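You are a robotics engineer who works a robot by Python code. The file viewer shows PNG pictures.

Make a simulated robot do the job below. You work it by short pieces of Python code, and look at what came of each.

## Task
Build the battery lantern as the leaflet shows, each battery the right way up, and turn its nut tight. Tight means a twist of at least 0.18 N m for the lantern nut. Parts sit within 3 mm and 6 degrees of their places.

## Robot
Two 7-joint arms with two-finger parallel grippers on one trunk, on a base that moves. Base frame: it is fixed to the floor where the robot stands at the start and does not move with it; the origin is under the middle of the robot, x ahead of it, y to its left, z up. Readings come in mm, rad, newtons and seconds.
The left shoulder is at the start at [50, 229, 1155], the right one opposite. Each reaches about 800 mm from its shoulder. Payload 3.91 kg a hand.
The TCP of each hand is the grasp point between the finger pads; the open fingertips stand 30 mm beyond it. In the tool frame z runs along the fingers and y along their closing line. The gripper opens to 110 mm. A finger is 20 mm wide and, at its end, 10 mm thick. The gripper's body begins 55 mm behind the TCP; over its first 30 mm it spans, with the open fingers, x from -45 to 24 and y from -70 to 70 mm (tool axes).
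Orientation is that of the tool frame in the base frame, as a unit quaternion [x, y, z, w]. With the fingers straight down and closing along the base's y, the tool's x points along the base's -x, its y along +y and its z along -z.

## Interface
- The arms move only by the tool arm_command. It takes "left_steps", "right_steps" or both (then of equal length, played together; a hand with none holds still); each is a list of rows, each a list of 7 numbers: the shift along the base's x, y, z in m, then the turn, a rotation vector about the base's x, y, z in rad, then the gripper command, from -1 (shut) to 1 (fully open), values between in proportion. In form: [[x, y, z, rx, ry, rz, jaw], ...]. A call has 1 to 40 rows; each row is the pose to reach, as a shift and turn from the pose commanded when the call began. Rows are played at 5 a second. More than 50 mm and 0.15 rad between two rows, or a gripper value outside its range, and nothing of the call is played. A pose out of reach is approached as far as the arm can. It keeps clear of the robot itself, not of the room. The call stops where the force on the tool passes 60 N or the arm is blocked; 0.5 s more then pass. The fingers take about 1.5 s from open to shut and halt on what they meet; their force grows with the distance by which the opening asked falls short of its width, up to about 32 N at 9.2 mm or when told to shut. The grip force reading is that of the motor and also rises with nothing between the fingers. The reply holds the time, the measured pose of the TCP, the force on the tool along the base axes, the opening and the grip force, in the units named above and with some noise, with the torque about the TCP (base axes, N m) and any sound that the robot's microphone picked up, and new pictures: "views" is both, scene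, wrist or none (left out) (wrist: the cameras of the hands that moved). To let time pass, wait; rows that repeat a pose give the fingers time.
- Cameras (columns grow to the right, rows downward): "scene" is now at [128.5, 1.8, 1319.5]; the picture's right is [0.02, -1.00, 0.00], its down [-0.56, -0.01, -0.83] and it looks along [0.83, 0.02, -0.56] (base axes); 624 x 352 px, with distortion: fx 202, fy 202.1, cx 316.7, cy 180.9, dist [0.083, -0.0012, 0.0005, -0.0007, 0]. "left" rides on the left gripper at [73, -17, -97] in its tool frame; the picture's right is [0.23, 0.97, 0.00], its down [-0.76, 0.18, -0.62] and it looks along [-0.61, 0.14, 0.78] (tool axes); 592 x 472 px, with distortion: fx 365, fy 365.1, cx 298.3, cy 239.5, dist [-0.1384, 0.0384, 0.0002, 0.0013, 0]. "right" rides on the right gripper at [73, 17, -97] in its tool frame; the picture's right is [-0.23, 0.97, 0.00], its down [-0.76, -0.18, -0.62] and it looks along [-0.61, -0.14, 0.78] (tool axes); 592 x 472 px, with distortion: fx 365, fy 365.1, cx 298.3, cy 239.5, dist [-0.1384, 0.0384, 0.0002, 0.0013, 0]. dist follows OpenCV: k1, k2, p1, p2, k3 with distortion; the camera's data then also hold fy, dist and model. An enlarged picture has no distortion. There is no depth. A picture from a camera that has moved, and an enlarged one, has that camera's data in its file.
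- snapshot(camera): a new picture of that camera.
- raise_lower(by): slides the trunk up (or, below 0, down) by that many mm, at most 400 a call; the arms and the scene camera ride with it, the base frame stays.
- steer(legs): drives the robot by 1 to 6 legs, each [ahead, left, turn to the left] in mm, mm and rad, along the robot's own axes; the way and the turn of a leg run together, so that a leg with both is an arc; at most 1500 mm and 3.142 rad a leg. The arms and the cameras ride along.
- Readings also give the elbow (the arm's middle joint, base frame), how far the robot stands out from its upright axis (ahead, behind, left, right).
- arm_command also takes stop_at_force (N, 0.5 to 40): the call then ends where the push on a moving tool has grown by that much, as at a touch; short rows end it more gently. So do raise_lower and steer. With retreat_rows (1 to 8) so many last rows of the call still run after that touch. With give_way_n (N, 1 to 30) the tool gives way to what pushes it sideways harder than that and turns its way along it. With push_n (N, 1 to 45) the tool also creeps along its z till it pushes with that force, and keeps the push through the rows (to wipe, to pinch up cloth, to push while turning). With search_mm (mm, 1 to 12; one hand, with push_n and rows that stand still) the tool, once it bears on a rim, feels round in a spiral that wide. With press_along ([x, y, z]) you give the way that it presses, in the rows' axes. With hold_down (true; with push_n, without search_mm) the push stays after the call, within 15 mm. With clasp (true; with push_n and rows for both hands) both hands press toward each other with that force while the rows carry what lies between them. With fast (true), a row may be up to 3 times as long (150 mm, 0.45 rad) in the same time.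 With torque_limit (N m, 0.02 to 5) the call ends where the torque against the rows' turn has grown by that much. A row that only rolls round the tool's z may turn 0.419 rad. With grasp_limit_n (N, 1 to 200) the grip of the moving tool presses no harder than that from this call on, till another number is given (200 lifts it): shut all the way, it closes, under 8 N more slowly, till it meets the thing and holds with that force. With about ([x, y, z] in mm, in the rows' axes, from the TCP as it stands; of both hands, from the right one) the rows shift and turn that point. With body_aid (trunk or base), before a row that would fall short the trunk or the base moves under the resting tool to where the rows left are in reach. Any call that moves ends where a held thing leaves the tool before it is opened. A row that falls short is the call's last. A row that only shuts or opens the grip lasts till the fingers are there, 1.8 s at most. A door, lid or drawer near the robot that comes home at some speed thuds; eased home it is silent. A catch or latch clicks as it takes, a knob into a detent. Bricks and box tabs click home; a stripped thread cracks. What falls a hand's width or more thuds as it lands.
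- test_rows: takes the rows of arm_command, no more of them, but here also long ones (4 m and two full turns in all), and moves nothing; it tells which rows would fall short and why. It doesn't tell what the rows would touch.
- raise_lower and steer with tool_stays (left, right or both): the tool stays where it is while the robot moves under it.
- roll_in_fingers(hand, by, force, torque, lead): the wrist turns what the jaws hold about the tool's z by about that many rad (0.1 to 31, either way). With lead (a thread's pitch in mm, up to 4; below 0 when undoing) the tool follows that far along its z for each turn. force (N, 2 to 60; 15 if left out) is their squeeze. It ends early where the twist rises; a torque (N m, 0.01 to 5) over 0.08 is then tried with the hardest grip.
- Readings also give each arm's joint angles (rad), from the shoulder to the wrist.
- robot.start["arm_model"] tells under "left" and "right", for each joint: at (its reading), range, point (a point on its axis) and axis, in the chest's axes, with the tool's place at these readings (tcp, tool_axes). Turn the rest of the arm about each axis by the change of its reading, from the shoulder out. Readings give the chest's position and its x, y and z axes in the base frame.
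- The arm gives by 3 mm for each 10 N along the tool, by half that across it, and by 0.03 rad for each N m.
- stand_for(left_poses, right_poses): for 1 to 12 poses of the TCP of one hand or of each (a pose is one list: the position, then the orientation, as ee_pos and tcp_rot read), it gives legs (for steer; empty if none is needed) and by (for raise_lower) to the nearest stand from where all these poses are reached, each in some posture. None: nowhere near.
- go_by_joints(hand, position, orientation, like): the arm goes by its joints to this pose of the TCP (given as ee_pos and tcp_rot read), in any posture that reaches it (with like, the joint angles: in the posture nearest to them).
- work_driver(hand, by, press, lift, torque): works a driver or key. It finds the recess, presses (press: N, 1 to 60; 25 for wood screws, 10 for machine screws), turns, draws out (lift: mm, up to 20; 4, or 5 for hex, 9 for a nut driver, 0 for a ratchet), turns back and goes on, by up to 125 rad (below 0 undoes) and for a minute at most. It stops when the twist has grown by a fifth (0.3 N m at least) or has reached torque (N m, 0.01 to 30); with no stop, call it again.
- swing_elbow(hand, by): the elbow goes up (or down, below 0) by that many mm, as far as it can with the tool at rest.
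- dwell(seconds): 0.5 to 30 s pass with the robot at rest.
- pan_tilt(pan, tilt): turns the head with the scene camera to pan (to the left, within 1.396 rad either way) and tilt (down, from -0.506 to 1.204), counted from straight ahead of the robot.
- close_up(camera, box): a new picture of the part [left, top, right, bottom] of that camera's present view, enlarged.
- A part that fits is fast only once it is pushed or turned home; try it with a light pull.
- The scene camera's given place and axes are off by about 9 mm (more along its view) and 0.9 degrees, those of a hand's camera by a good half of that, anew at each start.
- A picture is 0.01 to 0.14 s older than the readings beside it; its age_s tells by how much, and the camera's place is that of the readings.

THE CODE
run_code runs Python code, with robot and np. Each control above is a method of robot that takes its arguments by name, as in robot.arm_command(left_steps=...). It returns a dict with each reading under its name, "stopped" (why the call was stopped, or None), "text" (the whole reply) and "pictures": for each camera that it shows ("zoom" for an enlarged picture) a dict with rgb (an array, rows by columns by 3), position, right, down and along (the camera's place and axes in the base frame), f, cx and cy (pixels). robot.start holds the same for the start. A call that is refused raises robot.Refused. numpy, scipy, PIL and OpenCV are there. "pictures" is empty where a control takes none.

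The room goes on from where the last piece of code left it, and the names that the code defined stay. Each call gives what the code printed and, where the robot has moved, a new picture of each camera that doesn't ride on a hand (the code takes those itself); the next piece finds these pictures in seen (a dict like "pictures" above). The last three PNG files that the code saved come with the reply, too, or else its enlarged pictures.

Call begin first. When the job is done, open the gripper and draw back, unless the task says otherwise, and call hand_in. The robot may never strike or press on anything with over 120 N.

Request:
begin()

```text
The code runs in /workdir/runs/start0.
time_s: 0.0
left_ee_pos: [348.7, 50.8, 1070.3]
left_tcp_rot: [0.0, 1.0, 0.0, 0.0]
left_wrist_force: [-0.5, -0.3, 0.1]
left_ft_torque: [0.0, -0.01, -0.01]
left_grip_width: 110.3
left_gripper_force: 0.0
left_joint angles: [1.623, 0.426, -1.267, 2.0, -1.388, 1.845, -1.534]
left_elbow: [339.5, 340.0, 1176.7]
right_ee_pos: [379.4, -295.4, 1051.0]
right_tcp_rot: [0.0, 1.0, 0.0, 0.0]
right_wrist_force: [0.0, 0.6, -0.5]
right_ft_torque: [0.03, -0.01, 0.01]
right_grip_width: 109.6
right_gripper_force: 0.1
right_joint angles: [-0.407, 2.271, 0.414, 2.066, -1.028, 1.211, -2.459]
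right_elbow: [148.1, -462.0, 1338.2]
trunk travel left (down, up): [-375.0, 128.0]
robot x, y, heading: [3.7, 1.1, -0.001]
stands out: [428.0, 295.0, 402.0, 536.0]
chest position: [-0.9, 1.9, 1155.3]
chest axes: [[1.0, 0.0, 0.0], [0.0, 1.0, 0.0], [0.0, 0.0, 1.0]]
head pan, tilt: [0.019, 0.593]
at 0 s; pictures: scene
```

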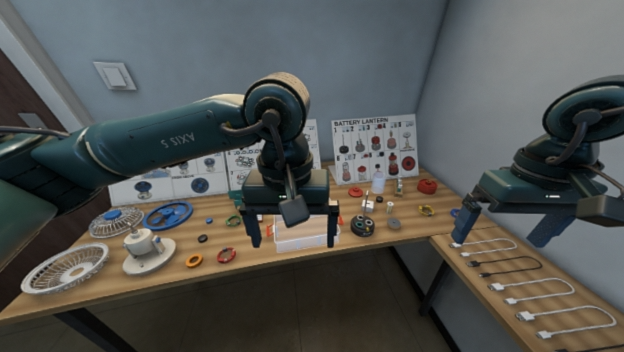

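```python
from PIL import Image
print(robot.start.keys())
print(robot.start["arm_model"])
def save(p,name):
    Image.fromarray(p['rgb']).save(name)
r=robot.close_up(camera='scene',box=[325,108,425,188]); save(r['pictures']['zoom'],'a.png')
print({k:v for k,v in r['pictures']['zoom'].items() if k!='rgb'}, r['pictures']['zoom']['rgb'].shape)
r=robot.close_up(camera='scene',box=[335,160,475,250]); save(r['pictures']['zoom'],'b.png')
```

```text
dict_keys(['stopped', 'text', 'time_s', 'left_ee_pos', 'left_tcp_rot', 'left_wrist_force', 'left_ft_torque', 'left_grip_width', 'left_gripper_force', 'left_joint angles', 'left_elbow', 'right_ee_pos', 'right_tcp_rot', 'right_wrist_force', 'right_ft_torque', 'right_grip_width', 'right_gripper_force', 'right_joint angles', 'right_elbow', 'trunk travel left (down, up)', 'robot x, y, heading', 'stands out', 'chest position', 'chest axes', 'head pan, tilt', 'pictures', 'arm_model'])
{'left': {'at': [1.62298, 0.42534, -1.26728, 2.00015, -1.38684, 1.84446, -1.53397], 'range': [[-1.15192, 2.96706], [-0.40143, 2.56563], [-2.56563, 2.56563], [0.03491, 2.51327], [-2.86234, 2.86234], [-2.00713, 2.00713], [-3.00197, 3.00197]], 'point': [[50.0, 164.6, 0.0], [50.0, 229.0, 0.0], [134.6, 267.4, 4.4], [339.5, 339.5, 21.1], [355.8, 247.4, 50.6], [348.6, 51.2, 105.7], [348.6, 51.1, 50.7]], 'axis': [[0.0, -1.0, 0.0], [-0.0521, 0.0, 0.9986], [-0.9097, -0.4126, -0.0475], [0.1729, -0.2722, -0.9466], [0.0353, 0.9621, -0.2703], [0.9993, -0.0367, -0.0001], [0.0001, 0.0001, 1.0]], 'slides': [False, False, False, False, False, False, False], 'tcp': [348.6, 51.1, -84.3], 'tool_axes': [[-1.0, -0.0001, 0.0001], [-0.0001, 1.0, -0.0001], [-0.0001, -0.0001, -1.0]]}, 'right': {'at': [-0.40649, 2.27085, 0.41382, 2.06577, -1.0287, 1.21178, -2.45847], 'range': [[-1.15192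, 2.96706], [-0.40143, 2.56563], [-2.56563, 2.56563], [0.03491, 2.51327], [-2.86234, 2.86234], [-2.00713, 2.00713], [-3.00197, 3.00197]], 'point': [[50.0, -164.6, 0.0], [50.0, -229.0, 0.0], [73.7, -300.1, 55.0], [148.2, -460.9, 181.9], [231.6, -415.1, 157.8], [379.7, -294.5, 86.2], [379.7, -294.5, 31.2]], 'axis': [[0.0, -1.0, 0.0], [-0.9185, 0.0, 0.3954], [0.2548, -0.7648, 0.5918], [-0.0924, 0.5899, 0.8021], [0.726, 0.5912, -0.3512], [-0.6314, 0.7755, 0.0002], [-0.0001, 0.0002, -1.0]], 'slides': [False, False, False, False, False, False, False], 'tcp': [379.7, -294.5, -103.8], 'tool_axes': [[-1.0, -0.0002, 0.0001], [-0.0002, 1.0, 0.0002], [-0.0001, 0.0002, -1.0]]}}
{'position': array([ 128.5,    1.8, 1319.5]), 'right': array([ 0.0185, -0.9998,  0.    ]), 'down': array([-0.5589, -0.0103, -0.8291]), 'along': array([ 0.829 ,  0.0153, -0.559 ]), 'f': 892.9, 'cx': 59.6, 'cy': 318.7, 'age_s': 0.028} (350, 624, 3)
at 0 s; pictures: a.png, b.png
```

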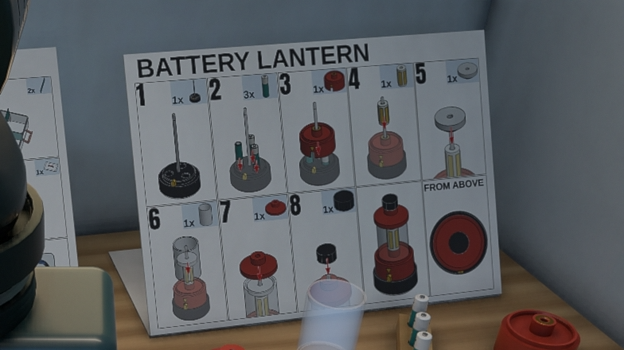

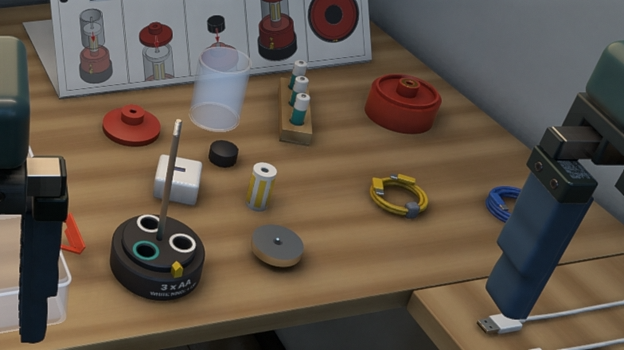

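```python
r=robot.close_up(camera='scene',box=[333,119,375,156]); save(r['pictures']['zoom'],'a.png')
r=robot.close_up(camera='scene',box=[368,116,418,154]); save(r['pictures']['zoom'],'b.png')
r=robot.close_up(camera='scene',box=[335,145,422,186]); save(r['pictures']['zoom'],'c.png')
```

```text
at 0 s; pictures: a.png, b.png, c.png
```

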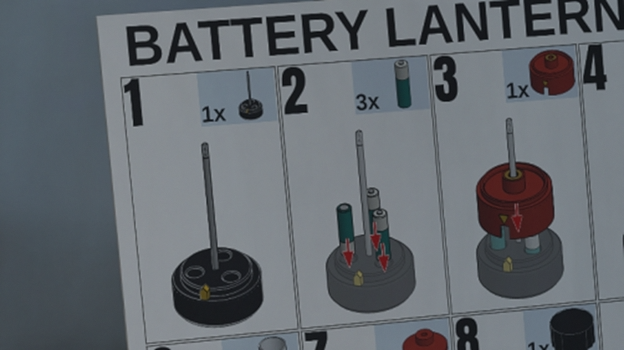

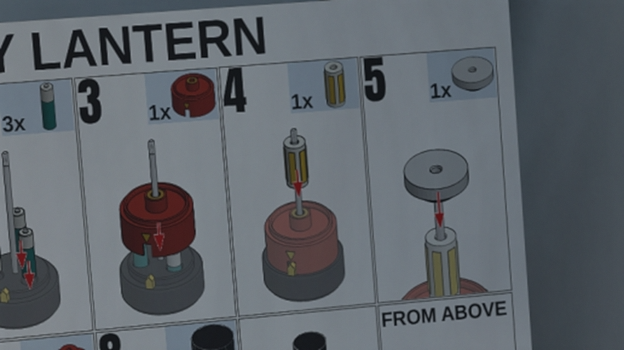

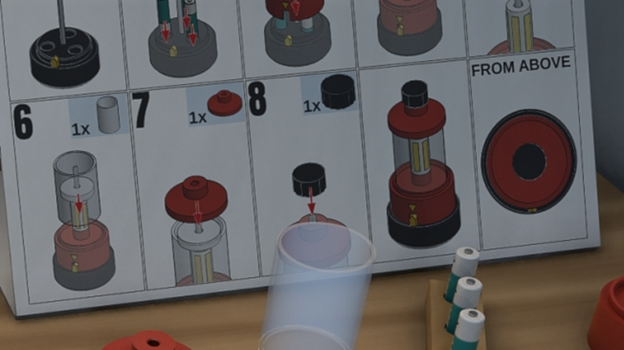

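```python
import cv2, time
from scipy.spatial.transform import Rotation as Rot
np.set_printoptions(precision=3,suppress=True,linewidth=150)
last={'r':robot.start}
def upd(r):
    if 'right_ee_pos' in r: last['r']=r
    return r
def pos(h): return np.array(last['r'][h+'_ee_pos'],float)
def rot(h): return Rot.from_quat(last['r'][h+'_tcp_rot'])
def snap(c,name=None):
    r=robot.snapshot(camera=c); p=r['pictures'][c]
    if name: save(p,name)
    return p
def zoom(c,box,name=None):
    r=robot.close_up(camera=c,box=[int(b) for b in box]); p=r['pictures']['zoom']
    if name: save(p,name)
    return p
r=robot.snapshot(camera='right'); print(r.keys()); print(r['text']); p=r['pictures']['right']; print({k:v for k,v in p.items() if k!='rgb'}); save(p,'a.png')
p=snap('left','b.png');print({k:v for k,v in p.items() if k!='rgb'})
p=snap('scene');print({k:v for k,v in p.items() if k!='rgb'})
```

```text
dict_keys(['stopped', 'text', 'taken', 'pictures'])
taken
{'position': array([ 307.5, -278.3, 1147.7]), 'right': array([ 0.228,  0.974, -0.002]), 'down': array([ 0.761, -0.176,  0.624]), 'along': array([ 0.607, -0.144, -0.781]), 'f': 365.0, 'cx': 298.3, 'cy': 239.5, 'fy': 365.1, 'dist': array([-0.138,  0.038,  0.   ,  0.001,  0.   ]), 'model': 'radial', 'age_s': 0.023}
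{'position': array([ 274.5,   34.4, 1166. ]), 'right': array([-0.228,  0.974, -0.   ]), 'down': array([0.761, 0.178, 0.624]), 'along': array([ 0.607,  0.142, -0.782]), 'f': 365.0, 'cx': 298.3, 'cy': 239.5, 'fy': 365.1, 'dist': array([-0.138,  0.038,  0.   ,  0.001,  0.   ]), 'model': 'radial', 'age_s': 0.026}
{'position': array([ 128.5,    1.8, 1319.5]), 'right': array([ 0.018, -1.   ,  0.   ]), 'down': array([-0.559, -0.01 , -0.829]), 'along': array([ 0.829,  0.015, -0.559]), 'f': 202.0, 'cx': 316.7, 'cy': 180.9, 'fy': 202.1, 'dist': array([ 0.083, -0.001,  0.001, -0.001,  0.   ]), 'model': 'radial', 'age_s': 0.028}
at 0 s; pictures: a.png, b.png
```

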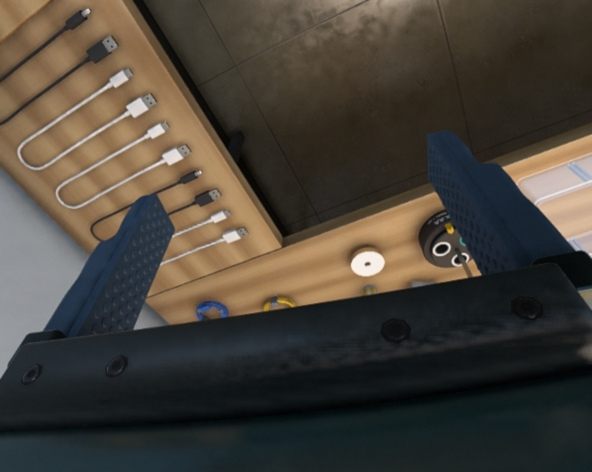

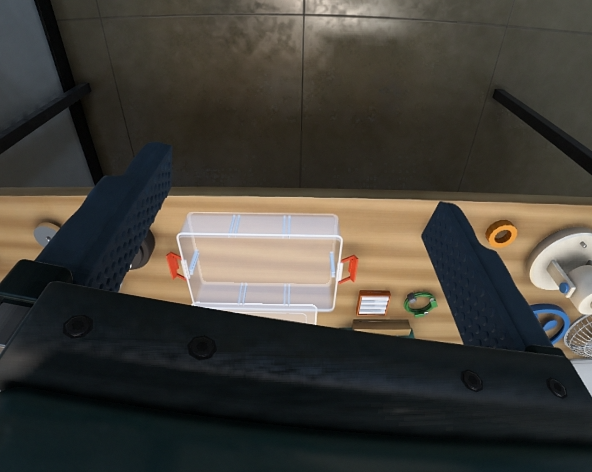

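```python
def ray(p,uv):
    uv=np.array(uv,float)
    fx=p['f']; fy=p.get('fy',fx)
    if 'dist' in p and p['dist'] is not None:
        K=np.array([[fx,0,p['cx']],[0,fy,p['cy']],[0,0,1]])
        xy=cv2.undistortPointsIter(uv.reshape(1,1,2),K,np.array(p['dist'],float),None,None,(3,50,1e-9)).ravel()
    else: xy=np.array([(uv[0]-p['cx'])/fx,(uv[1]-p['cy'])/fy])
    d=np.array(p['along'])+xy[0]*np.array(p['right'])+xy[1]*np.array(p['down'])
    return np.array(p['position'],float), d/np.linalg.norm(d)
def proj(p,X):
    X=np.atleast_2d(np.array(X,float))-p['position']
    c=np.stack([X@p['right'],X@p['down'],X@p['along']],1)
    fx=p['f']; fy=p.get('fy',fx)
    K=np.array([[fx,0,p['cx']],[0,fy,p['cy']],[0,0,1]])
    d=np.array(p['dist'],float) if 'dist' in p else np.zeros(5)
    return cv2.projectPoints(c,np.zeros(3),np.zeros(3),K,d)[0].reshape(-1,2)
def onz(p,uv,z):
    o,d=ray(p,uv); return o+d*(z-o[2])/d[2]
def tri(obs):
    A=np.zeros((3,3));b=np.zeros(3);rs=[]
    for p,uv in obs:
        o,d=ray(p,uv);M=np.eye(3)-np.outer(d,d);A+=M;b+=M@o;rs.append((o,M))
    X=np.linalg.solve(A,b)
    return X,[round(float(np.linalg.norm(M@(X-o))),2) for o,M in rs]
zs=zoom('scene',[335,160,475,250]); pr=snap('right'); pl=snap('left')
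print(tri([(zs,(277,240)),(pr,(367.5,263.5))]))
print(tri([(zs,(277,240)),(pr,(367.5,263.5)),(pl,(48,237))]))
print(tri([(zs,(182,242)),(pr,(441,249))]))
for n,uv in dict(base=(157,270),refl=(277,255),led=(257,205),nut=(223,158),cap=(131,130),globe=(215,115),rack=(295,135),housing=(402,115),charger=(178,190)).items():
    print(n,onz(zs,uv,750))
```

```text
(array([ 654.673, -263.248,  787.163]), [4.36, 4.36])
(array([ 670.14 , -264.537,  767.961]), [9.63, 2.93, 6.88])
(array([ 634.825, -169.665,  803.992]), [3.64, 3.64])
base [ 656.299 -157.464  750.   ]
refl [ 677.777 -277.133  750.   ]
led [ 748.331 -276.917  750.   ]
nut [ 824.868 -259.59   750.   ]
cap [ 874.769 -163.386  750.   ]
globe [ 906.51  -269.174  750.   ]
rack [ 868.7   -353.673  750.   ]
housing [ 910.695 -495.38   750.   ]
charger [ 770.194 -198.845  750.   ]
at 0 s; pictures: 010_zoom.png
```

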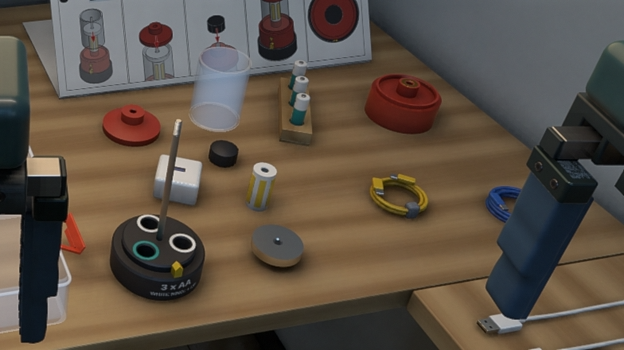

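```python
for uv in [(135,0),(283,245),(420,197),(590,135)]: print(uv,onz(pr,uv,760))
r=upd(robot.pan_tilt(pan=-0.3,tilt=1.15)); print(r['text']); save(r['pictures']['scene'],'a.png')
r=upd(robot.pan_tilt(pan=-0.9,tilt=0.7)); save(r['pictures']['scene'],'b.png')
r=upd(robot.pan_tilt(pan=-0.3,tilt=0.7)); 
```

```text
(135, 0) [ 291.866 -434.355  760.   ]
(283, 245) [ 613.442 -372.371  760.   ]
(420, 197) [ 576.632 -184.559  760.   ]
(590, 135) [532.058  24.31  760.   ]
time_s: 1.4
left_ee_pos: [348.7, 50.8, 1070.3]
left_tcp_rot: [0.0, 1.0, 0.0, 0.0]
left_wrist_force: [-0.9, -0.8, -1.0]
left_ft_torque: [0.02, -0.02, -0.02]
left_grip_width: 110.3
left_gripper_force: 0.0
left_joint angles: [1.623, 0.426, -1.267, 2.0, -1.388, 1.845, -1.534]
left_elbow: [339.5, 340.0, 1176.7]
right_ee_pos: [379.4, -295.4, 1051.0]
right_tcp_rot: [0.0, 1.0, 0.0, 0.0]
right_wrist_force: [-0.3, 0.5, -0.4]
right_ft_torque: [0.01, 0.01, 0.01]
right_grip_width: 109.6
right_gripper_force: 0.1
right_joint angles: [-0.407, 2.271, 0.414, 2.066, -1.028, 1.211, -2.459]
right_elbow: [148.1, -462.0, 1338.2]
trunk travel left (down, up): [-375.0, 128.0]
robot x, y, heading: [3.7, 1.1, -0.001]
stands out: [428.0, 295.0, 402.0, 536.0]
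chest position: [-0.9, 1.9, 1155.3]
chest axes: [[1.0, 0.0, 0.0], [0.0, 1.0, 0.0], [0.0, 0.0, 1.0]]
head pan, tilt: [-0.3, 1.152]
at 4 s; pictures: scene, a.png, b.png
```

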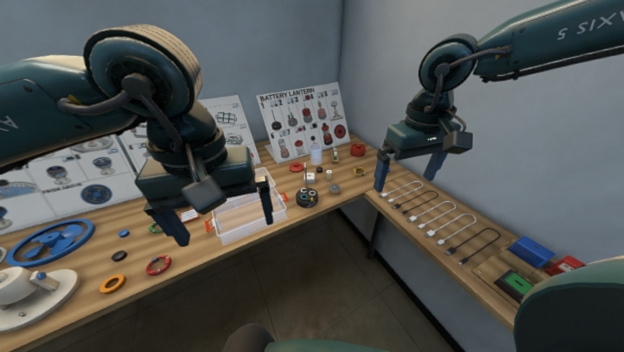

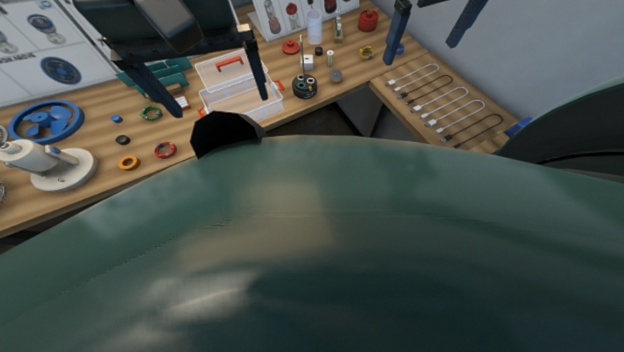

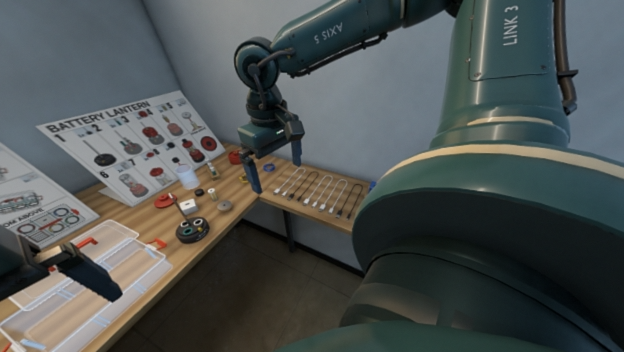

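```python
cmd={h:[pos(h),rot(h)] for h in('left','right')}
jaw={'left':1.0,'right':1.0}
def W(w): return float(np.clip(w/55-1,-1,1))
def sync(h): cmd[h]=[pos(h),rot(h)]
DOWN=Rot.from_quat([0,1,0,0])
def ori(yaw=0,tilt=0,roll=0):
    # degrees. tilt>0: fingers lean forward (away from the camera side); yaw about base z; roll about tool z
    return Rot.from_euler('z',yaw,degrees=True)*Rot.from_euler('y',-tilt,degrees=True)*DOWN*Rot.from_euler('z',roll,degrees=True)
def mkrows(h,p,R,j,step,astep,n=None,start=None):
    p0,R0=cmd[h]
    ps,Rs=start if start else (p0,R0)
    dp=np.array(p,float)-ps; rv=(R*Rs.inv()).as_rotvec()
    if n is None: n=max(1,int(np.ceil(np.linalg.norm(dp)/step)),int(np.ceil(np.linalg.norm(rv)/astep)))
    rows=[]
    for i in range(1,n+1):
        s=i/n
        pi=ps+dp*s; Ri=Rot.from_rotvec(rv*s)*Rs
        rows.append([*((pi-p0)/1000),*(Ri*R0.inv()).as_rotvec(),j])
    return [[float(x) for x in r] for r in rows]
def show(r,h):
    print(f"t={r['time_s']} {h} pos",np.array(r[h+'_ee_pos']),'cmd',cmd[h][0],'rot err',round(float(np.degrees((rot(h)*cmd[h][1].inv()).magnitude())),2),'F',r[h+'_wrist_force'],'T',r[h+'_ft_torque'],'w',r[h+'_grip_width'],'gf',r[h+'_gripper_force'],'elb',r[h+'_elbow'],'stop',r['stopped'])
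    known=('time_s','left_','right_','trunk travel','robot x','stands out','chest ','head pan')
    ex=[l for l in r['text'].split('\n') if not l.startswith(known)]
    if ex: print('   >>',' | '.join(ex))
def move(h,p=None,R=None,w=None,step=30,astep=0.12,hold=0,quiet=False,test=False,**kw):
    p=cmd[h][0].copy() if p is None else np.array(p,float)
    R=cmd[h][1] if R is None else R
    j=jaw[h] if w is None else W(w)
    rows=mkrows(h,p,R,j,step,astep)
    if test:
        r=robot.test_rows(**{h+'_steps':rows[-40:]}); print(r['text']); return r
    assert len(rows)+hold<=40,len(rows)
    rows+= [rows[-1]]*hold
    kw.setdefault('views','none')
    r=upd(robot.arm_command(**{h+'_steps':rows},**kw))
    jaw[h]=j
    if r['stopped']: sync(h)
    else: cmd[h]=[p,R]
    if not quiet or r['stopped']: show(r,h)
    return r
def rel(h,d,**kw): return move(h,cmd[h][0]+np.array(d,float),**kw)
for uv in [(372,75),(550,230)]: 
    X=onz(zs,uv,760); print(X, X[0]*.981+X[1]*.194, -X[0]*.194+X[1]*.981)
move('left',[380,200,1070],ori(0,-45),test=True)
```

```text
[ 983.085 -484.791  760.   ] 870.3573197400029 -666.298749289327
[ 706.695 -551.804  760.   ] 586.2182880535145 -678.4182848368781
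every row is in reach
at 4 s; pictures: scene
```

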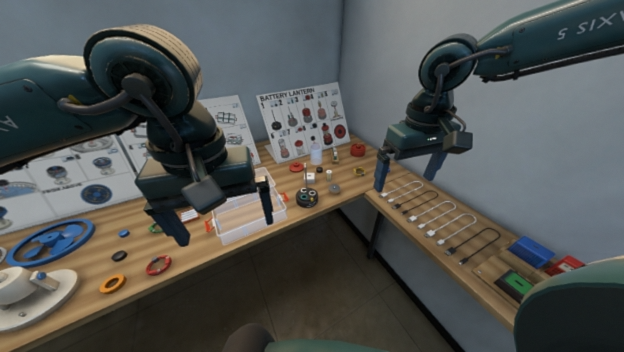

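```python
move('left',[380,200,1070],ori(0,-50))
p=snap('left','a.png'); pbase=p
z2=zoom('scene',[300,130,620,310],'b.png')
```

```text
t=6.2 left pos [ 379.   200.1 1069.4] cmd [ 380.  200. 1070.] rot err 0.2 F [0.3, -0.2, 0.3] T [0.01, 0.03, -0.01] w 110.3 gf 0.0 elb [300.7, 393.1, 1239.3] stop None
   >> left joints allow a turn about the tool's z of: [0.698, -5.585]
at 6 s; pictures: scene, a.png, b.png
```

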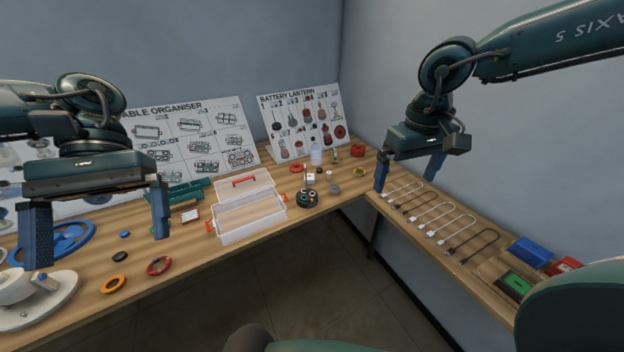

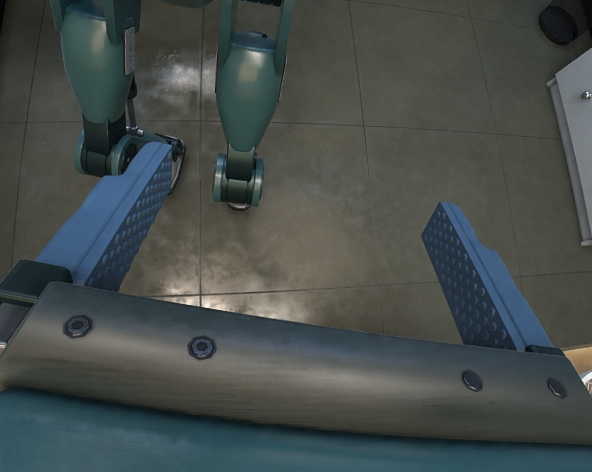

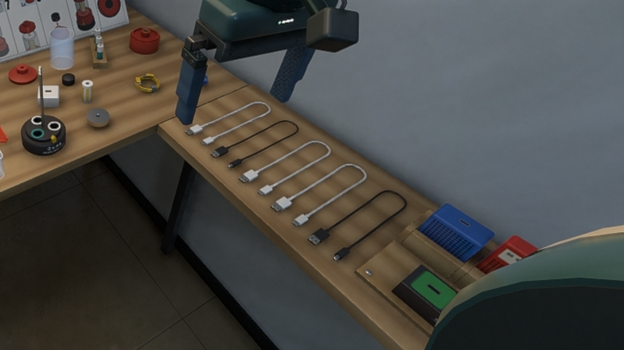

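```python
def uvr(X): return np.array([X[0]*.981+X[1]*.194, -X[0]*.194+X[1]*.981])
for uv in [(135,12),(245,85),(430,200),(158,125),(400,340),(0,198),(145,48)]:
    X=onz(z2,uv,760); print(uv,X,uvr(X))
for uv in [(238,208),(175,190)]: print('foot',onz(pbase,uv,20))
def P(p,R): return [float(x) for x in p]+[float(x) for x in R.as_quat()]
r=robot.stand_for(right_poses=[P([900,-490,800],ori(-20,45)),P([900,-270,820],ori(0,30)),P([650,-155,960],ori(0,0)),P([650,-155,800],ori(0,0)),P([860,-350,820],ori(0,0))],left_poses=[P([650,-155,780],ori(-60,60))])
print(r['text'])
```

```text
(135, 12) [1063.688 -536.668  760.   ] [ 939.364 -732.827]
(245, 85) [ 678.395 -625.178  760.   ] [ 544.221 -744.909]
(430, 200) [ 325.899 -723.241  760.   ] [ 179.398 -772.724]
(158, 125) [ 619.076 -379.626  760.   ] [ 533.666 -492.514]
(400, 340) [ 179.731 -486.201  760.   ] [  81.993 -511.831]
(0, 198) [538.448 -48.653 760.   ] [ 518.779 -152.188]
(145, 48) [ 882.01  -479.621  760.   ] [ 772.205 -641.618]
foot [ 82.263 141.604  20.   ]
foot [ 62.388 -70.905  20.   ]
legs: [[300.0, -75.0, 0.0], [0.0, 0.0, 0.262]]
by: 0.0
at 6 s; pictures: scene
```

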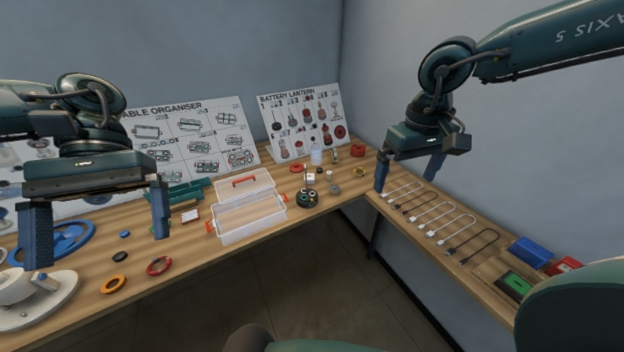

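```python
move('left',[360,200,1070],ori(0,0),quiet=True)
r=upd(robot.steer(legs=[[0,0,0.15],[250,-118,0]])); print(r['text']); sync('left'); sync('right')
r=upd(robot.pan_tilt(pan=-0.5,tilt=0.85))
p=snap('right','a.png')
```

```text
time_s: 11.0
left_ee_pos: [593.7, 169.8, 1070.9]
left_tcp_rot: [-0.073, 0.997, -0.001, 0.001]
left_wrist_force: [0.3, -0.2, 0.0]
left_ft_torque: [0.03, 0.05, 0.03]
left_grip_width: 110.3
left_gripper_force: 0.0
left_joint angles: [2.211, 0.922, -1.93, 2.136, -1.164, 1.515, -2.007]
left_elbow: [412.2, 411.7, 1270.8]
right_ee_pos: [685.5, -317.2, 1052.3]
right_tcp_rot: [-0.073, 0.997, 0.0, 0.0]
right_wrist_force: [0.4, 0.9, -0.6]
right_ft_torque: [0.01, -0.01, 0.0]
right_grip_width: 109.6
right_gripper_force: 0.0
right_joint angles: [-0.405, 2.271, 0.415, 2.065, -1.026, 1.215, -2.459]
right_elbow: [480.6, -517.1, 1336.5]
trunk travel left (down, up): [-374.0, 129.0]
robot x, y, heading: [267.9, -82.3, 0.144]
stands out: [428.0, 295.0, 530.0, 536.0]
chest position: [267.2, -80.2, 1154.1]
chest axes: [[0.9893, 0.1461, -0.0004], [-0.1461, 0.9893, 0.0001], [0.0005, 0.0, 1.0]]
head pan, tilt: [-0.3, 0.7]
at 12 s; pictures: scene, a.png
```

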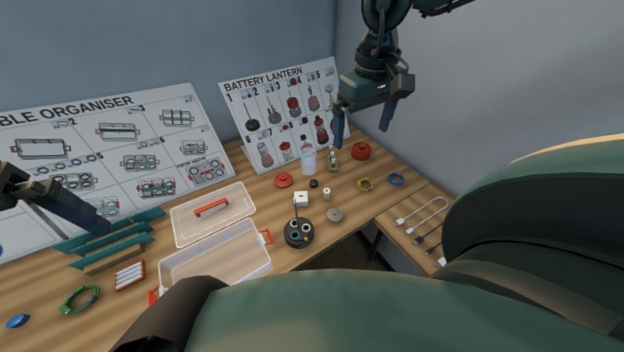

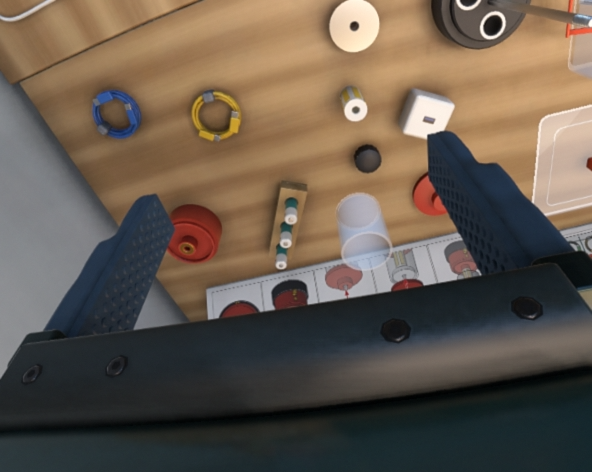

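```python
zoom('scene',[222,72,302,135],'a.png')
zoom('scene',[275,62,345,125],'b.png')
zoom('scene',[270,195,345,252],'c.png')
```

```text
at 12 s; pictures: a.png, b.png, c.png
```

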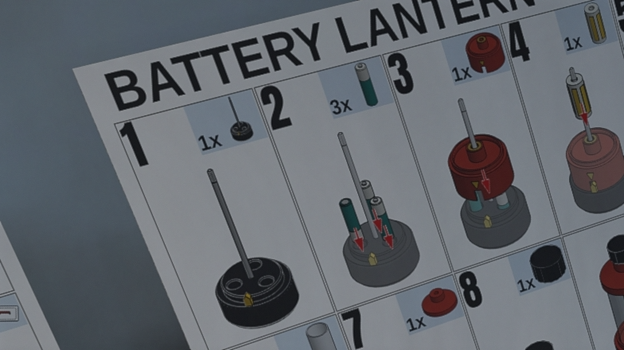

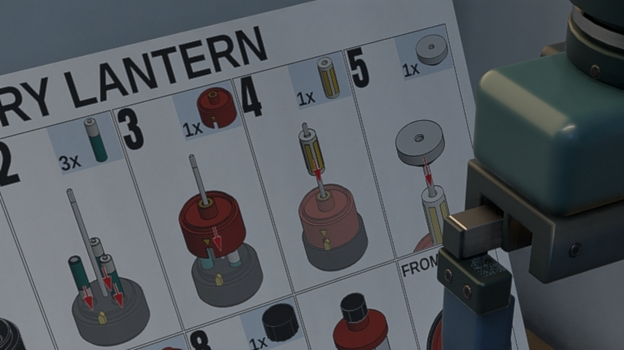

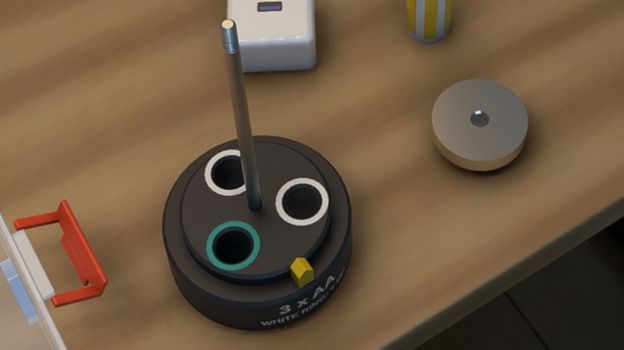

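```python
zoom('scene',[240,110,340,175],'a.png')
zoom('scene',[268,140,380,205],'b.png')
zoom('scene',[228,82,282,135],'c.png')
```

```text
at 12 s; pictures: a.png, b.png, c.png
```

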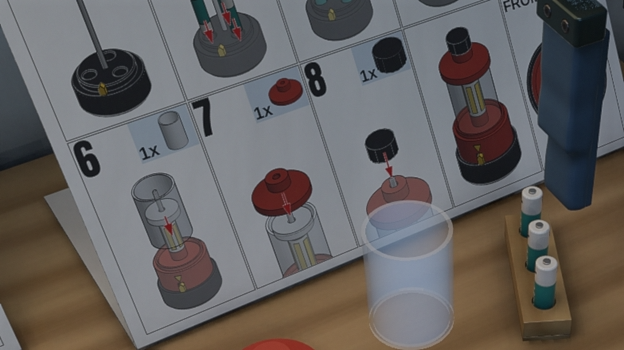

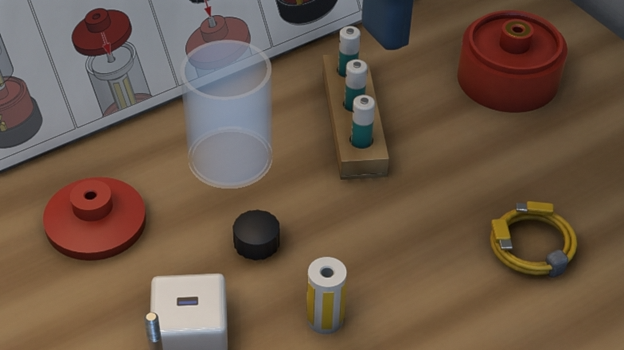

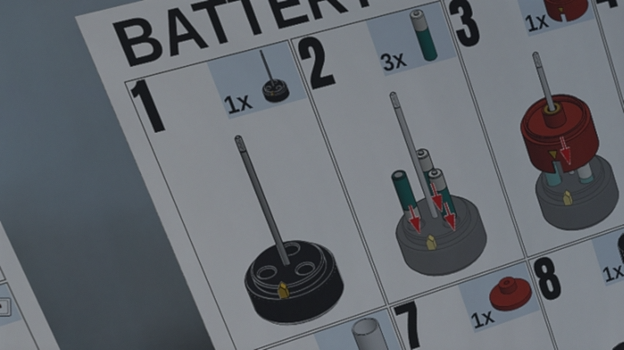

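```python
for i in range(3):
    r=upd(robot.dwell(seconds=0.5)); p=snap('right')
    print(pos('right'),r['right_tcp_rot'],r['right_joint angles'],p['position'],p['along'],p['right'], r['chest position'])
print(repr(p['along']),[float(x) for x in p['along']],[float(x) for x in p['dist']],r['right_tcp_rot'])
z=zoom('right',[300,0,500,160],'a.png'); print({k:v for k,v in z.items() if k!='rgb'},z['rgb'].shape)
z=zoom('right',[0,0,592,472],'b.png'); print({k:v for k,v in z.items() if k!='rgb'},z['rgb'].shape)
```

```text
[ 685.7 -317.3 1052.6] [-0.073, 0.997, 0.0, 0.0] [-0.405, 2.271, 0.415, 2.065, -1.026, 1.215, -2.459] [ 611.5 -311.  1147.2] [ 0.62  -0.051 -0.783] [ 0.082  0.997 -0.   ] [267.3, -80.3, 1154.1]
[ 685.7 -317.3 1052.6] [-0.073, 0.997, 0.0, 0.0] [-0.405, 2.271, 0.415, 2.065, -1.026, 1.215, -2.459] [ 611.5 -311.  1147.2] [ 0.62  -0.051 -0.783] [ 0.082  0.997 -0.   ] [267.3, -80.3, 1154.1]
[ 685.7 -317.3 1052.6] [-0.073, 0.997, 0.0, 0.0] [-0.405, 2.271, 0.415, 2.065, -1.026, 1.215, -2.459] [ 611.5 -311.  1147.2] [ 0.62  -0.051 -0.783] [ 0.082  0.997 -0.   ] [267.3, -80.3, 1154.1]
array([ 0.62 , -0.051, -0.783]) [0.62, -0.051, -0.7829] [-0.1384, 0.0384, 0.0002, 0.0013, 0.0] [-0.073, 0.997, 0.0, 0.0]
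{'position': array([ 611.5, -311. , 1147.2]), 'right': array([ 0.082,  0.997, -0.   ]), 'down': array([ 0.78 , -0.064,  0.622]), 'along': array([ 0.62 , -0.051, -0.783]), 'f': 946.6, 'cx': 6.6, 'cy': 683.5, 'age_s': 0.033} (476, 592, 3)
{'position': array([ 611.5, -311. , 1147.2]), 'right': array([ 0.082,  0.997, -0.   ]), 'down': array([ 0.78 , -0.064,  0.622]), 'along': array([ 0.62 , -0.051, -0.783]), 'f': 321.6, 'cx': 299.9, 'cy': 241.4, 'age_s': 0.033} (476, 592, 3)
at 14 s; pictures: scene, a.png, b.png
```

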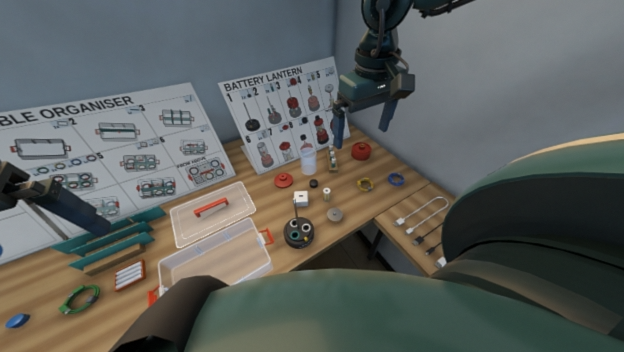

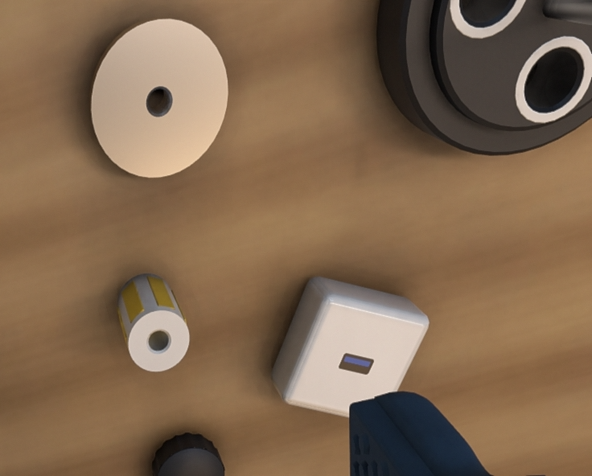

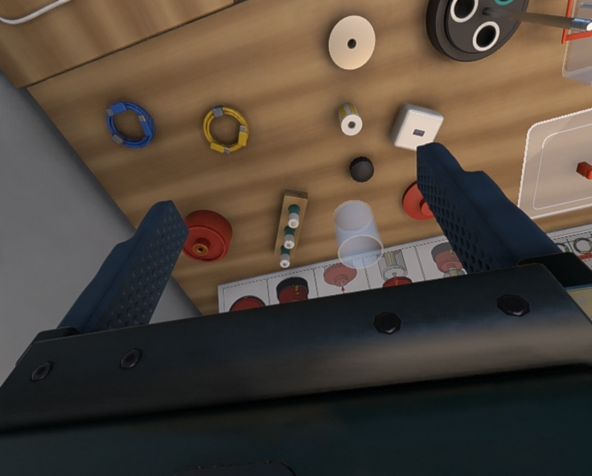

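```python
zA=zoom('scene',[270,195,345,252]); zB=zoom('scene',[268,140,380,205])
zf=z
print('rod',tri([(zA,(228,23)),(zf,(589,25))]))
print('refl',tri([(zA,(479,118)),(zf,(351.5,43.5))]))
print('w1',tri([(zA,(302,201)),(zf,(461,9))]))
print('w2',tri([(zA,(230,172)),(zf,(487,37))]))
print('led',tri([(zB,(327,271)),(zf,(351,124.5))]))
print('b1',tri([(zB,(364,101)),(zf,(293.5,221))]))
print('b3',tri([(zB,(349,31)),(zf,(285,263))]))
print('hous',tri([(zB,(517,28)),(zf,(200,250))]))
print('globe',tri([(zB,(227,70)),(zf,(360,250))]))
print('nut',tri([(zB,(256,227)),(zf,(361,170))]))
```

```text
rod (array([ 642.52 , -151.843,  933.37 ]), [1.37, 1.37])
refl (array([ 658.727, -265.204,  785.682]), [0.24, 0.24])
w1 (array([ 638.816, -171.604,  799.646]), [0.02, 0.02])
w2 (array([ 661.126, -145.524,  804.185]), [0.36, 0.36])
led (array([ 727.132, -267.63 ,  814.213]), [0.43, 0.43])
b1 (array([ 833.267, -336.038,  829.125]), [1.66, 1.66])
b3 (array([ 901.189, -354.195,  828.163]), [1.5, 1.5])
hous (array([ 869.238, -462.819,  826.232]), [0.11, 0.11])
globe (array([ 869.885, -258.09 ,  847.819]), [1.66, 1.66])
nut (array([ 795.174, -249.953,  784.189]), [1.57, 1.57])
at 14 s; pictures: 045_zoom.png, 046_zoom.png
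```

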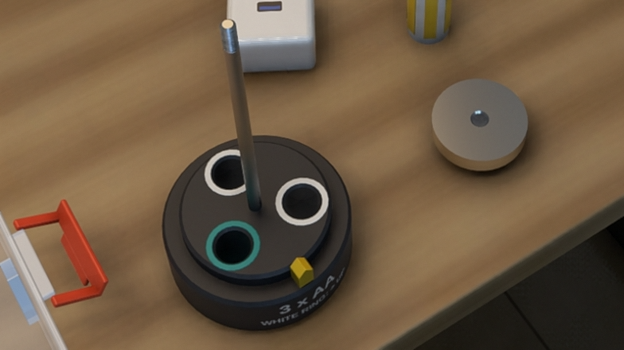

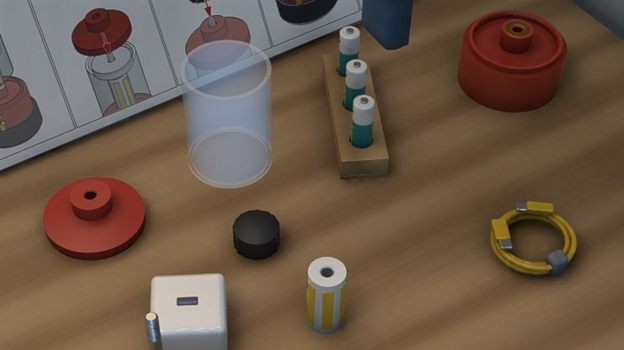

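```python
for uv in [(23,85),(120,205),(200,305),(240,0),(219,287),(440,240)]:
    X=onz(zf,uv,770); print(uv,X,uvr(X))
ps=snap('scene')
for uv in [(256,174),(329,148),(373,219),(265,280)]:
    X=onz(ps,uv,770); print('scene',uv,X,uvr(X))
MOUNT={}
for h,s in(('left',-1),('right',1)):
    p=snap(h); Rc=np.stack([p['right'],p['down'],p['along']],1)
    Rm=rot(h).inv().as_matrix()@Rc
    print(h,rot(h).inv().apply(p['position']-pos(h)),'\n',Rm)
    MOUNT[h]=[np.array([73.,17.*s,-97.]),Rot.from_matrix(Rm)]
def lookpose(h,T,dist,R,uv=(298,150)):
    d=np.array([(uv[0]-298.3)/365,(uv[1]-239.5)/365,1]); d/=np.linalg.norm(d)
    t,Rm=MOUNT[h]
    return np.array(T,float)-R.apply(t+Rm.apply(d*dist))
T0=[680,-215,790]
cands=[(0,0),(40,0),(80,0),(-40,0),(0,-25),(0,25),(45,25),(45,-20),(100,15),(-30,-20)]
for yaw,tilt in cands:
    R=ori(yaw,tilt); p=lookpose('right',T0,310,R); print(yaw,tilt,p)
```

```text
(23, 85) [ 670.662 -616.163  770.   ] [ 538.384 -734.564]
(120, 205) [ 826.372 -576.816  770.   ] [ 698.768 -726.172]
(200, 305) [1039.679 -524.359  770.   ] [ 918.2   -716.094]
(240, 0) [ 617.239 -367.937  770.   ] [ 534.132 -480.691]
(219, 287) [ 997.109 -479.747  770.   ] [ 885.093 -664.071]
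(440, 240) [ 924.587 -126.921  770.   ] [ 882.397 -303.879]
scene (256, 174) [914.841 -75.518 770.   ] [ 882.808 -251.563]
scene (329, 148) [ 958.361 -372.798  770.   ] [ 867.829 -551.637]
scene (373, 219) [ 613.14  -369.501  770.   ] [ 529.807 -481.43 ]
scene (265, 280) [559.016 -42.348 770.   ] [ 540.179 -149.992]
left [ 70.956 -16.52  -96.796] 
 [[ 0.227 -0.763 -0.605]
 [ 0.974  0.177  0.143]
 [-0.001 -0.622  0.783]]
right [ 72.491  17.041 -94.6  ] 
 [[-0.226 -0.763 -0.606]
 [ 0.974 -0.177 -0.141]
 [ 0.    -0.622  0.783]]
0 0 [ 626.921 -202.443  974.657]
40 0 [ 631.268 -239.499  974.657]
80 0 [ 658.417 -265.092  974.657]
-40 0 [ 647.411 -171.262  974.657]
0 -25 [ 709.933 -202.443  979.788]
0 25 [ 553.855 -202.443  934.924]
45 25 [ 581.923 -295.319  934.924]
45 -20 [ 680.51  -196.731  981.675]
100 15 [ 684.836 -314.738  954.627]
-30 -20 [ 697.778 -210.764  981.675]
at 14 s; pictures: none, as the robot has not moved
```

```python
FEAT=dict(refl=[658.7,-265.2,785.7],led=[727,-267.6,814],w1=[638.8,-171.6,801],w2=[661,-145.5,801],w3=[628,-140,801],rod=[642.5,-151.8,933])
DATA={'right':[],'left':[]}
def zoomat(h,p,X,half=50,name=None):
    u,v=proj(p,X)[0]
    Hh,Ww=p['rgb'].shape[:2]
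    hv=half*Hh/Ww
    if not(5<u<Ww-5 and 5<v<Hh-5): return None
    u=np.clip(u,half,Ww-half); v=np.clip(v,hv,Hh-hv)
    return zoom(h,[u-half,v-hv,u+half,v+hv],name)
def collect(h,names=('refl','led','base')):
    r=upd(robot.dwell(seconds=0.5))
    p=snap(h); d=dict(full=p,tcp=pos(h),R=rot(h),cmd=(cmd[h][0].copy(),cmd[h][1]),q=r[h+'_joint angles'],chest=(r['chest position'],r['chest axes']),z={})
    for n in names:
        X=FEAT[n] if n!='base' else np.mean([FEAT[k] for k in('w1','w2','w3')],0)
        d['z'][n]=zoomat(h,p,X,60)
    DATA[h].append(d); return d
def sheet(ims,name,cols=3,scale=0.5):
    ims=[cv2.resize(i,(int(592*scale),int(472*scale)),interpolation=cv2.INTER_AREA) for i in ims]
    while len(ims)%cols: ims.append(np.zeros_like(ims[0]))
    Image.fromarray(np.vstack([np.hstack(ims[i:i+cols]) for i in range(0,len(ims),cols)])).save(name)
for yaw,tilt in [(0,0),(0,-25),(45,-20),(40,0),(80,0)]:
    R=ori(yaw,tilt); p=lookpose('right',T0,335,R,(285,130))
    assert p[2]>985,p
    r=move('right',p,R); print('   elbow v',uvr(r['right_elbow'])[1]); collect('right')
    if uvr(r['right_elbow'])[1]<-625: break
sheet([d['full']['rgb'] for d in DATA['right']],'a.png',3,0.7)
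```

```text
t=15.2 right pos [ 638.  -192.9 1001.5] cmd [ 634.698 -192.5   1003.917] rot err 0.26 F [0.0, 0.4, 0.6] T [0.03, 0.0, 0.03] w 109.6 gf 0.0 elb [563.7, -454.0, 1318.2] stop None
   >> right joints allow a turn about the tool's z of: [4.712, -1.222]
   elbow v -554.7318
t=16.9 right pos [ 729.  -193.6 1003.2] cmd [ 729.348 -192.5   1003.02 ] rot err 0.54 F [0.3, 0.4, 0.2] T [-0.01, 0.01, 0.02] w 109.6 gf 0.0 elb [621.0, -415.3, 1253.6] stop None
   >> right hand out of reach, approached as far as the arm can: row 4 (row 4: joint 1, 2 at its end (1 is at the shoulder); short by 3.0 mm and 0.017 rad) | right joints allow a turn about the tool's z of: [5.236, -0.698]
   elbow v -527.8833000000001
t=18.1 right pos [ 715.7 -190.9 1002.8] cmd [ 685.724 -177.457 1006.51 ] rot err 35.36 F [-0.3, -0.2, 1.0] T [-0.02, 0.0, 0.01] w 109.6 gf 0.1 elb [619.7, -417.2, 1256.7] stop None
   >> right hand out of reach, approached as far as the arm can: row 2 (row 2: joint 1, 2 at its end (1 is at the shoulder); short by 3.0 mm and 0.052 rad) | right joints allow a turn about the tool's z of: [5.236, -0.524]
   elbow v -529.495
t=19.6 right pos [ 660.2 -240.3 1001.3] cmd [ 630.834 -226.883 1003.917] rot err 35.38 F [0.2, 0.0, 0.5] T [0.03, 0.02, 0.01] w 109.6 gf 0.2 elb [531.2, -523.2, 1265.8] stop None
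   >> right joints allow a turn about the tool's z of: [5.585, -0.698]
   elbow v -616.3120000000001
t=21.8 right pos [ 681.5 -270.3 1001. ] cmd [ 649.975 -255.706 1003.917] rot err 35.48 F [-0.3, 0.0, 1.2] T [0.01, -0.01, -0.04] w 109.6 gf 0.1 elb [551.7, -515.2, 1254.8] stop None
   >> right joints allow a turn about the tool's z of: [6.283, 0.0]
   elbow v -612.441
at 22 s; pictures: scene, a.png
```

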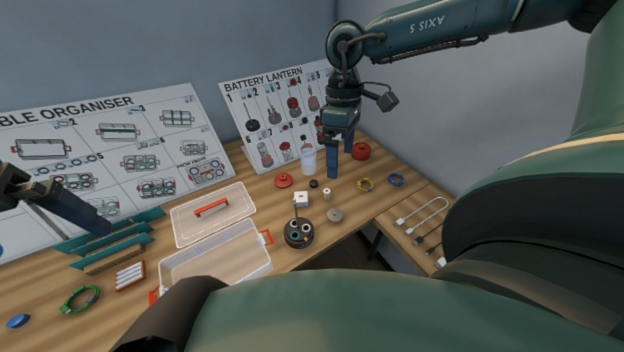

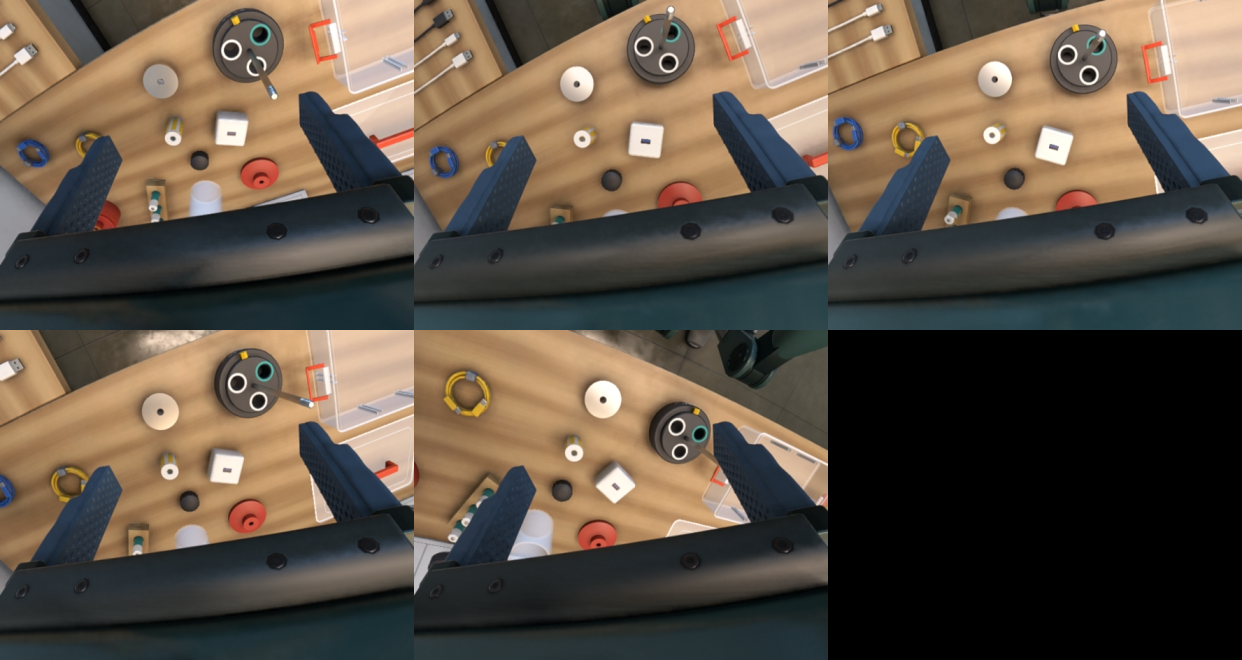

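```python
sync('right')
_move0=move
def move(h,*a,**kw):
    r=_move0(h,*a,**kw)
    if not kw.get('test') and ('out of reach' in r['text'] or 'short by' in r['text']):
        sync(h); print('!!! SHORT, resynced', [l for l in r['text'].split('\n') if 'reach' in l])
    return r
AM=robot.start['arm_model']
def fkc(h,q):
    m=AM[h]; R=np.eye(3); t=np.zeros(3); pts=[]; axs=[]
    for i in range(7):
        a=np.array(m['axis'][i]); a=a/np.linalg.norm(a); pt=np.array(m['point'][i])
        pts.append(R@pt+t); axs.append(R@a)
        Ri=Rot.from_rotvec(a*(q[i]-m['at'][i])).as_matrix()
        t=t+R@(pt-Ri@pt); R=R@Ri
    return R@np.array(m['tcp'])+t, R@np.array(m['tool_axes']).T, np.array(pts), np.array(axs)
def chest(r=None):
    r=r or last['r']; return np.array(r['chest position']),np.array(r['chest axes']).T
def fk(h,q,ch=None):
    c,A=ch or chest(); p,R,pts,axs=fkc(h,q)
    return c+A@p, Rot.from_matrix(A@R), pts@A.T+c, axs@A.T
for d in DATA['right']:
    ch=(np.array(d['chest'][0]),np.array(d['chest'][1]).T)
    p,R,pts,_=fk('right',d['q'],ch)
    pc=d['full']; Rc=Rot.from_matrix(np.stack([pc['right'],pc['down'],pc['along']],1))
    Rt=Rc*MOUNT['right'][1].inv(); tc=pc['position']-Rt.apply(MOUNT['right'][0])
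    print('q',d['q'],'chest',ch[0]); print('   tcp',d['tcp'],'fk-tcp',p-d['tcp'],'cam-tcp',tc-d['tcp'],'rot fk',np.degrees((R*d['R'].inv()).as_rotvec()),'rot cam',np.degrees((Rt*d['R'].inv()).as_rotvec()))
```

```text
q [-0.799, 2.452, 0.834, 2.217, -1.18, 1.105, -1.782] chest [ 267.   -81.  1154.4]
   tcp [ 637.4 -194.3 1001.6] fk-tcp [-1.092  0.591 -0.548] cam-tcp [-0.419 -0.685 -1.236] rot fk [ 0.001 -0.054 -0.041] rot cam [ 0.051 -0.108 -0.163]
q [-1.15, 2.566, 1.009, 1.529, -0.853, 1.541, -2.255] chest [ 268.   -79.6 1152.6]
   tcp [ 729.1 -193.5 1002.7] fk-tcp [-0.941  2.434 -1.149] cam-tcp [-2.429  1.396 -1.594] rot fk [-0.099 -0.082  0.106] rot cam [-0.171 -0.098  0.016]
q [-1.155, 2.564, 1.045, 1.59, -0.916, 1.56, -2.339] chest [ 267.9  -80.1 1155.5]
   tcp [ 715.9 -191.  1002.9] fk-tcp [0.799 1.016 1.332] cam-tcp [ 1.101 -1.072  0.485] rot fk [-0.008  0.029  0.032] rot cam [-0.046 -0.088 -0.043]
q [-0.855, 2.166, 0.827, 2.103, -1.073, 1.183, -2.251] chest [ 268.1  -81.1 1153.4]
   tcp [ 660.3 -240.4 1001.2] fk-tcp [ 1.036 -0.416 -0.344] cam-tcp [ 0.488 -0.844 -1.269] rot fk [-0.049 -0.006  0.053] rot cam [ 0.044 -0.068 -0.024]
q [-0.963, 2.192, 0.913, 1.953, -1.072, 1.398, -3.012] chest [ 267.4  -80.8 1155.1]
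   tcp [ 681.5 -270.3 1001. ] fk-tcp [-1.282  0.98   0.327] cam-tcp [-0.416 -0.475 -1.434] rot fk [-0.084  0.06   0.191] rot cam [-0.068 -0.002  0.001]
at 22 s; pictures: none, as the robot has not moved
```

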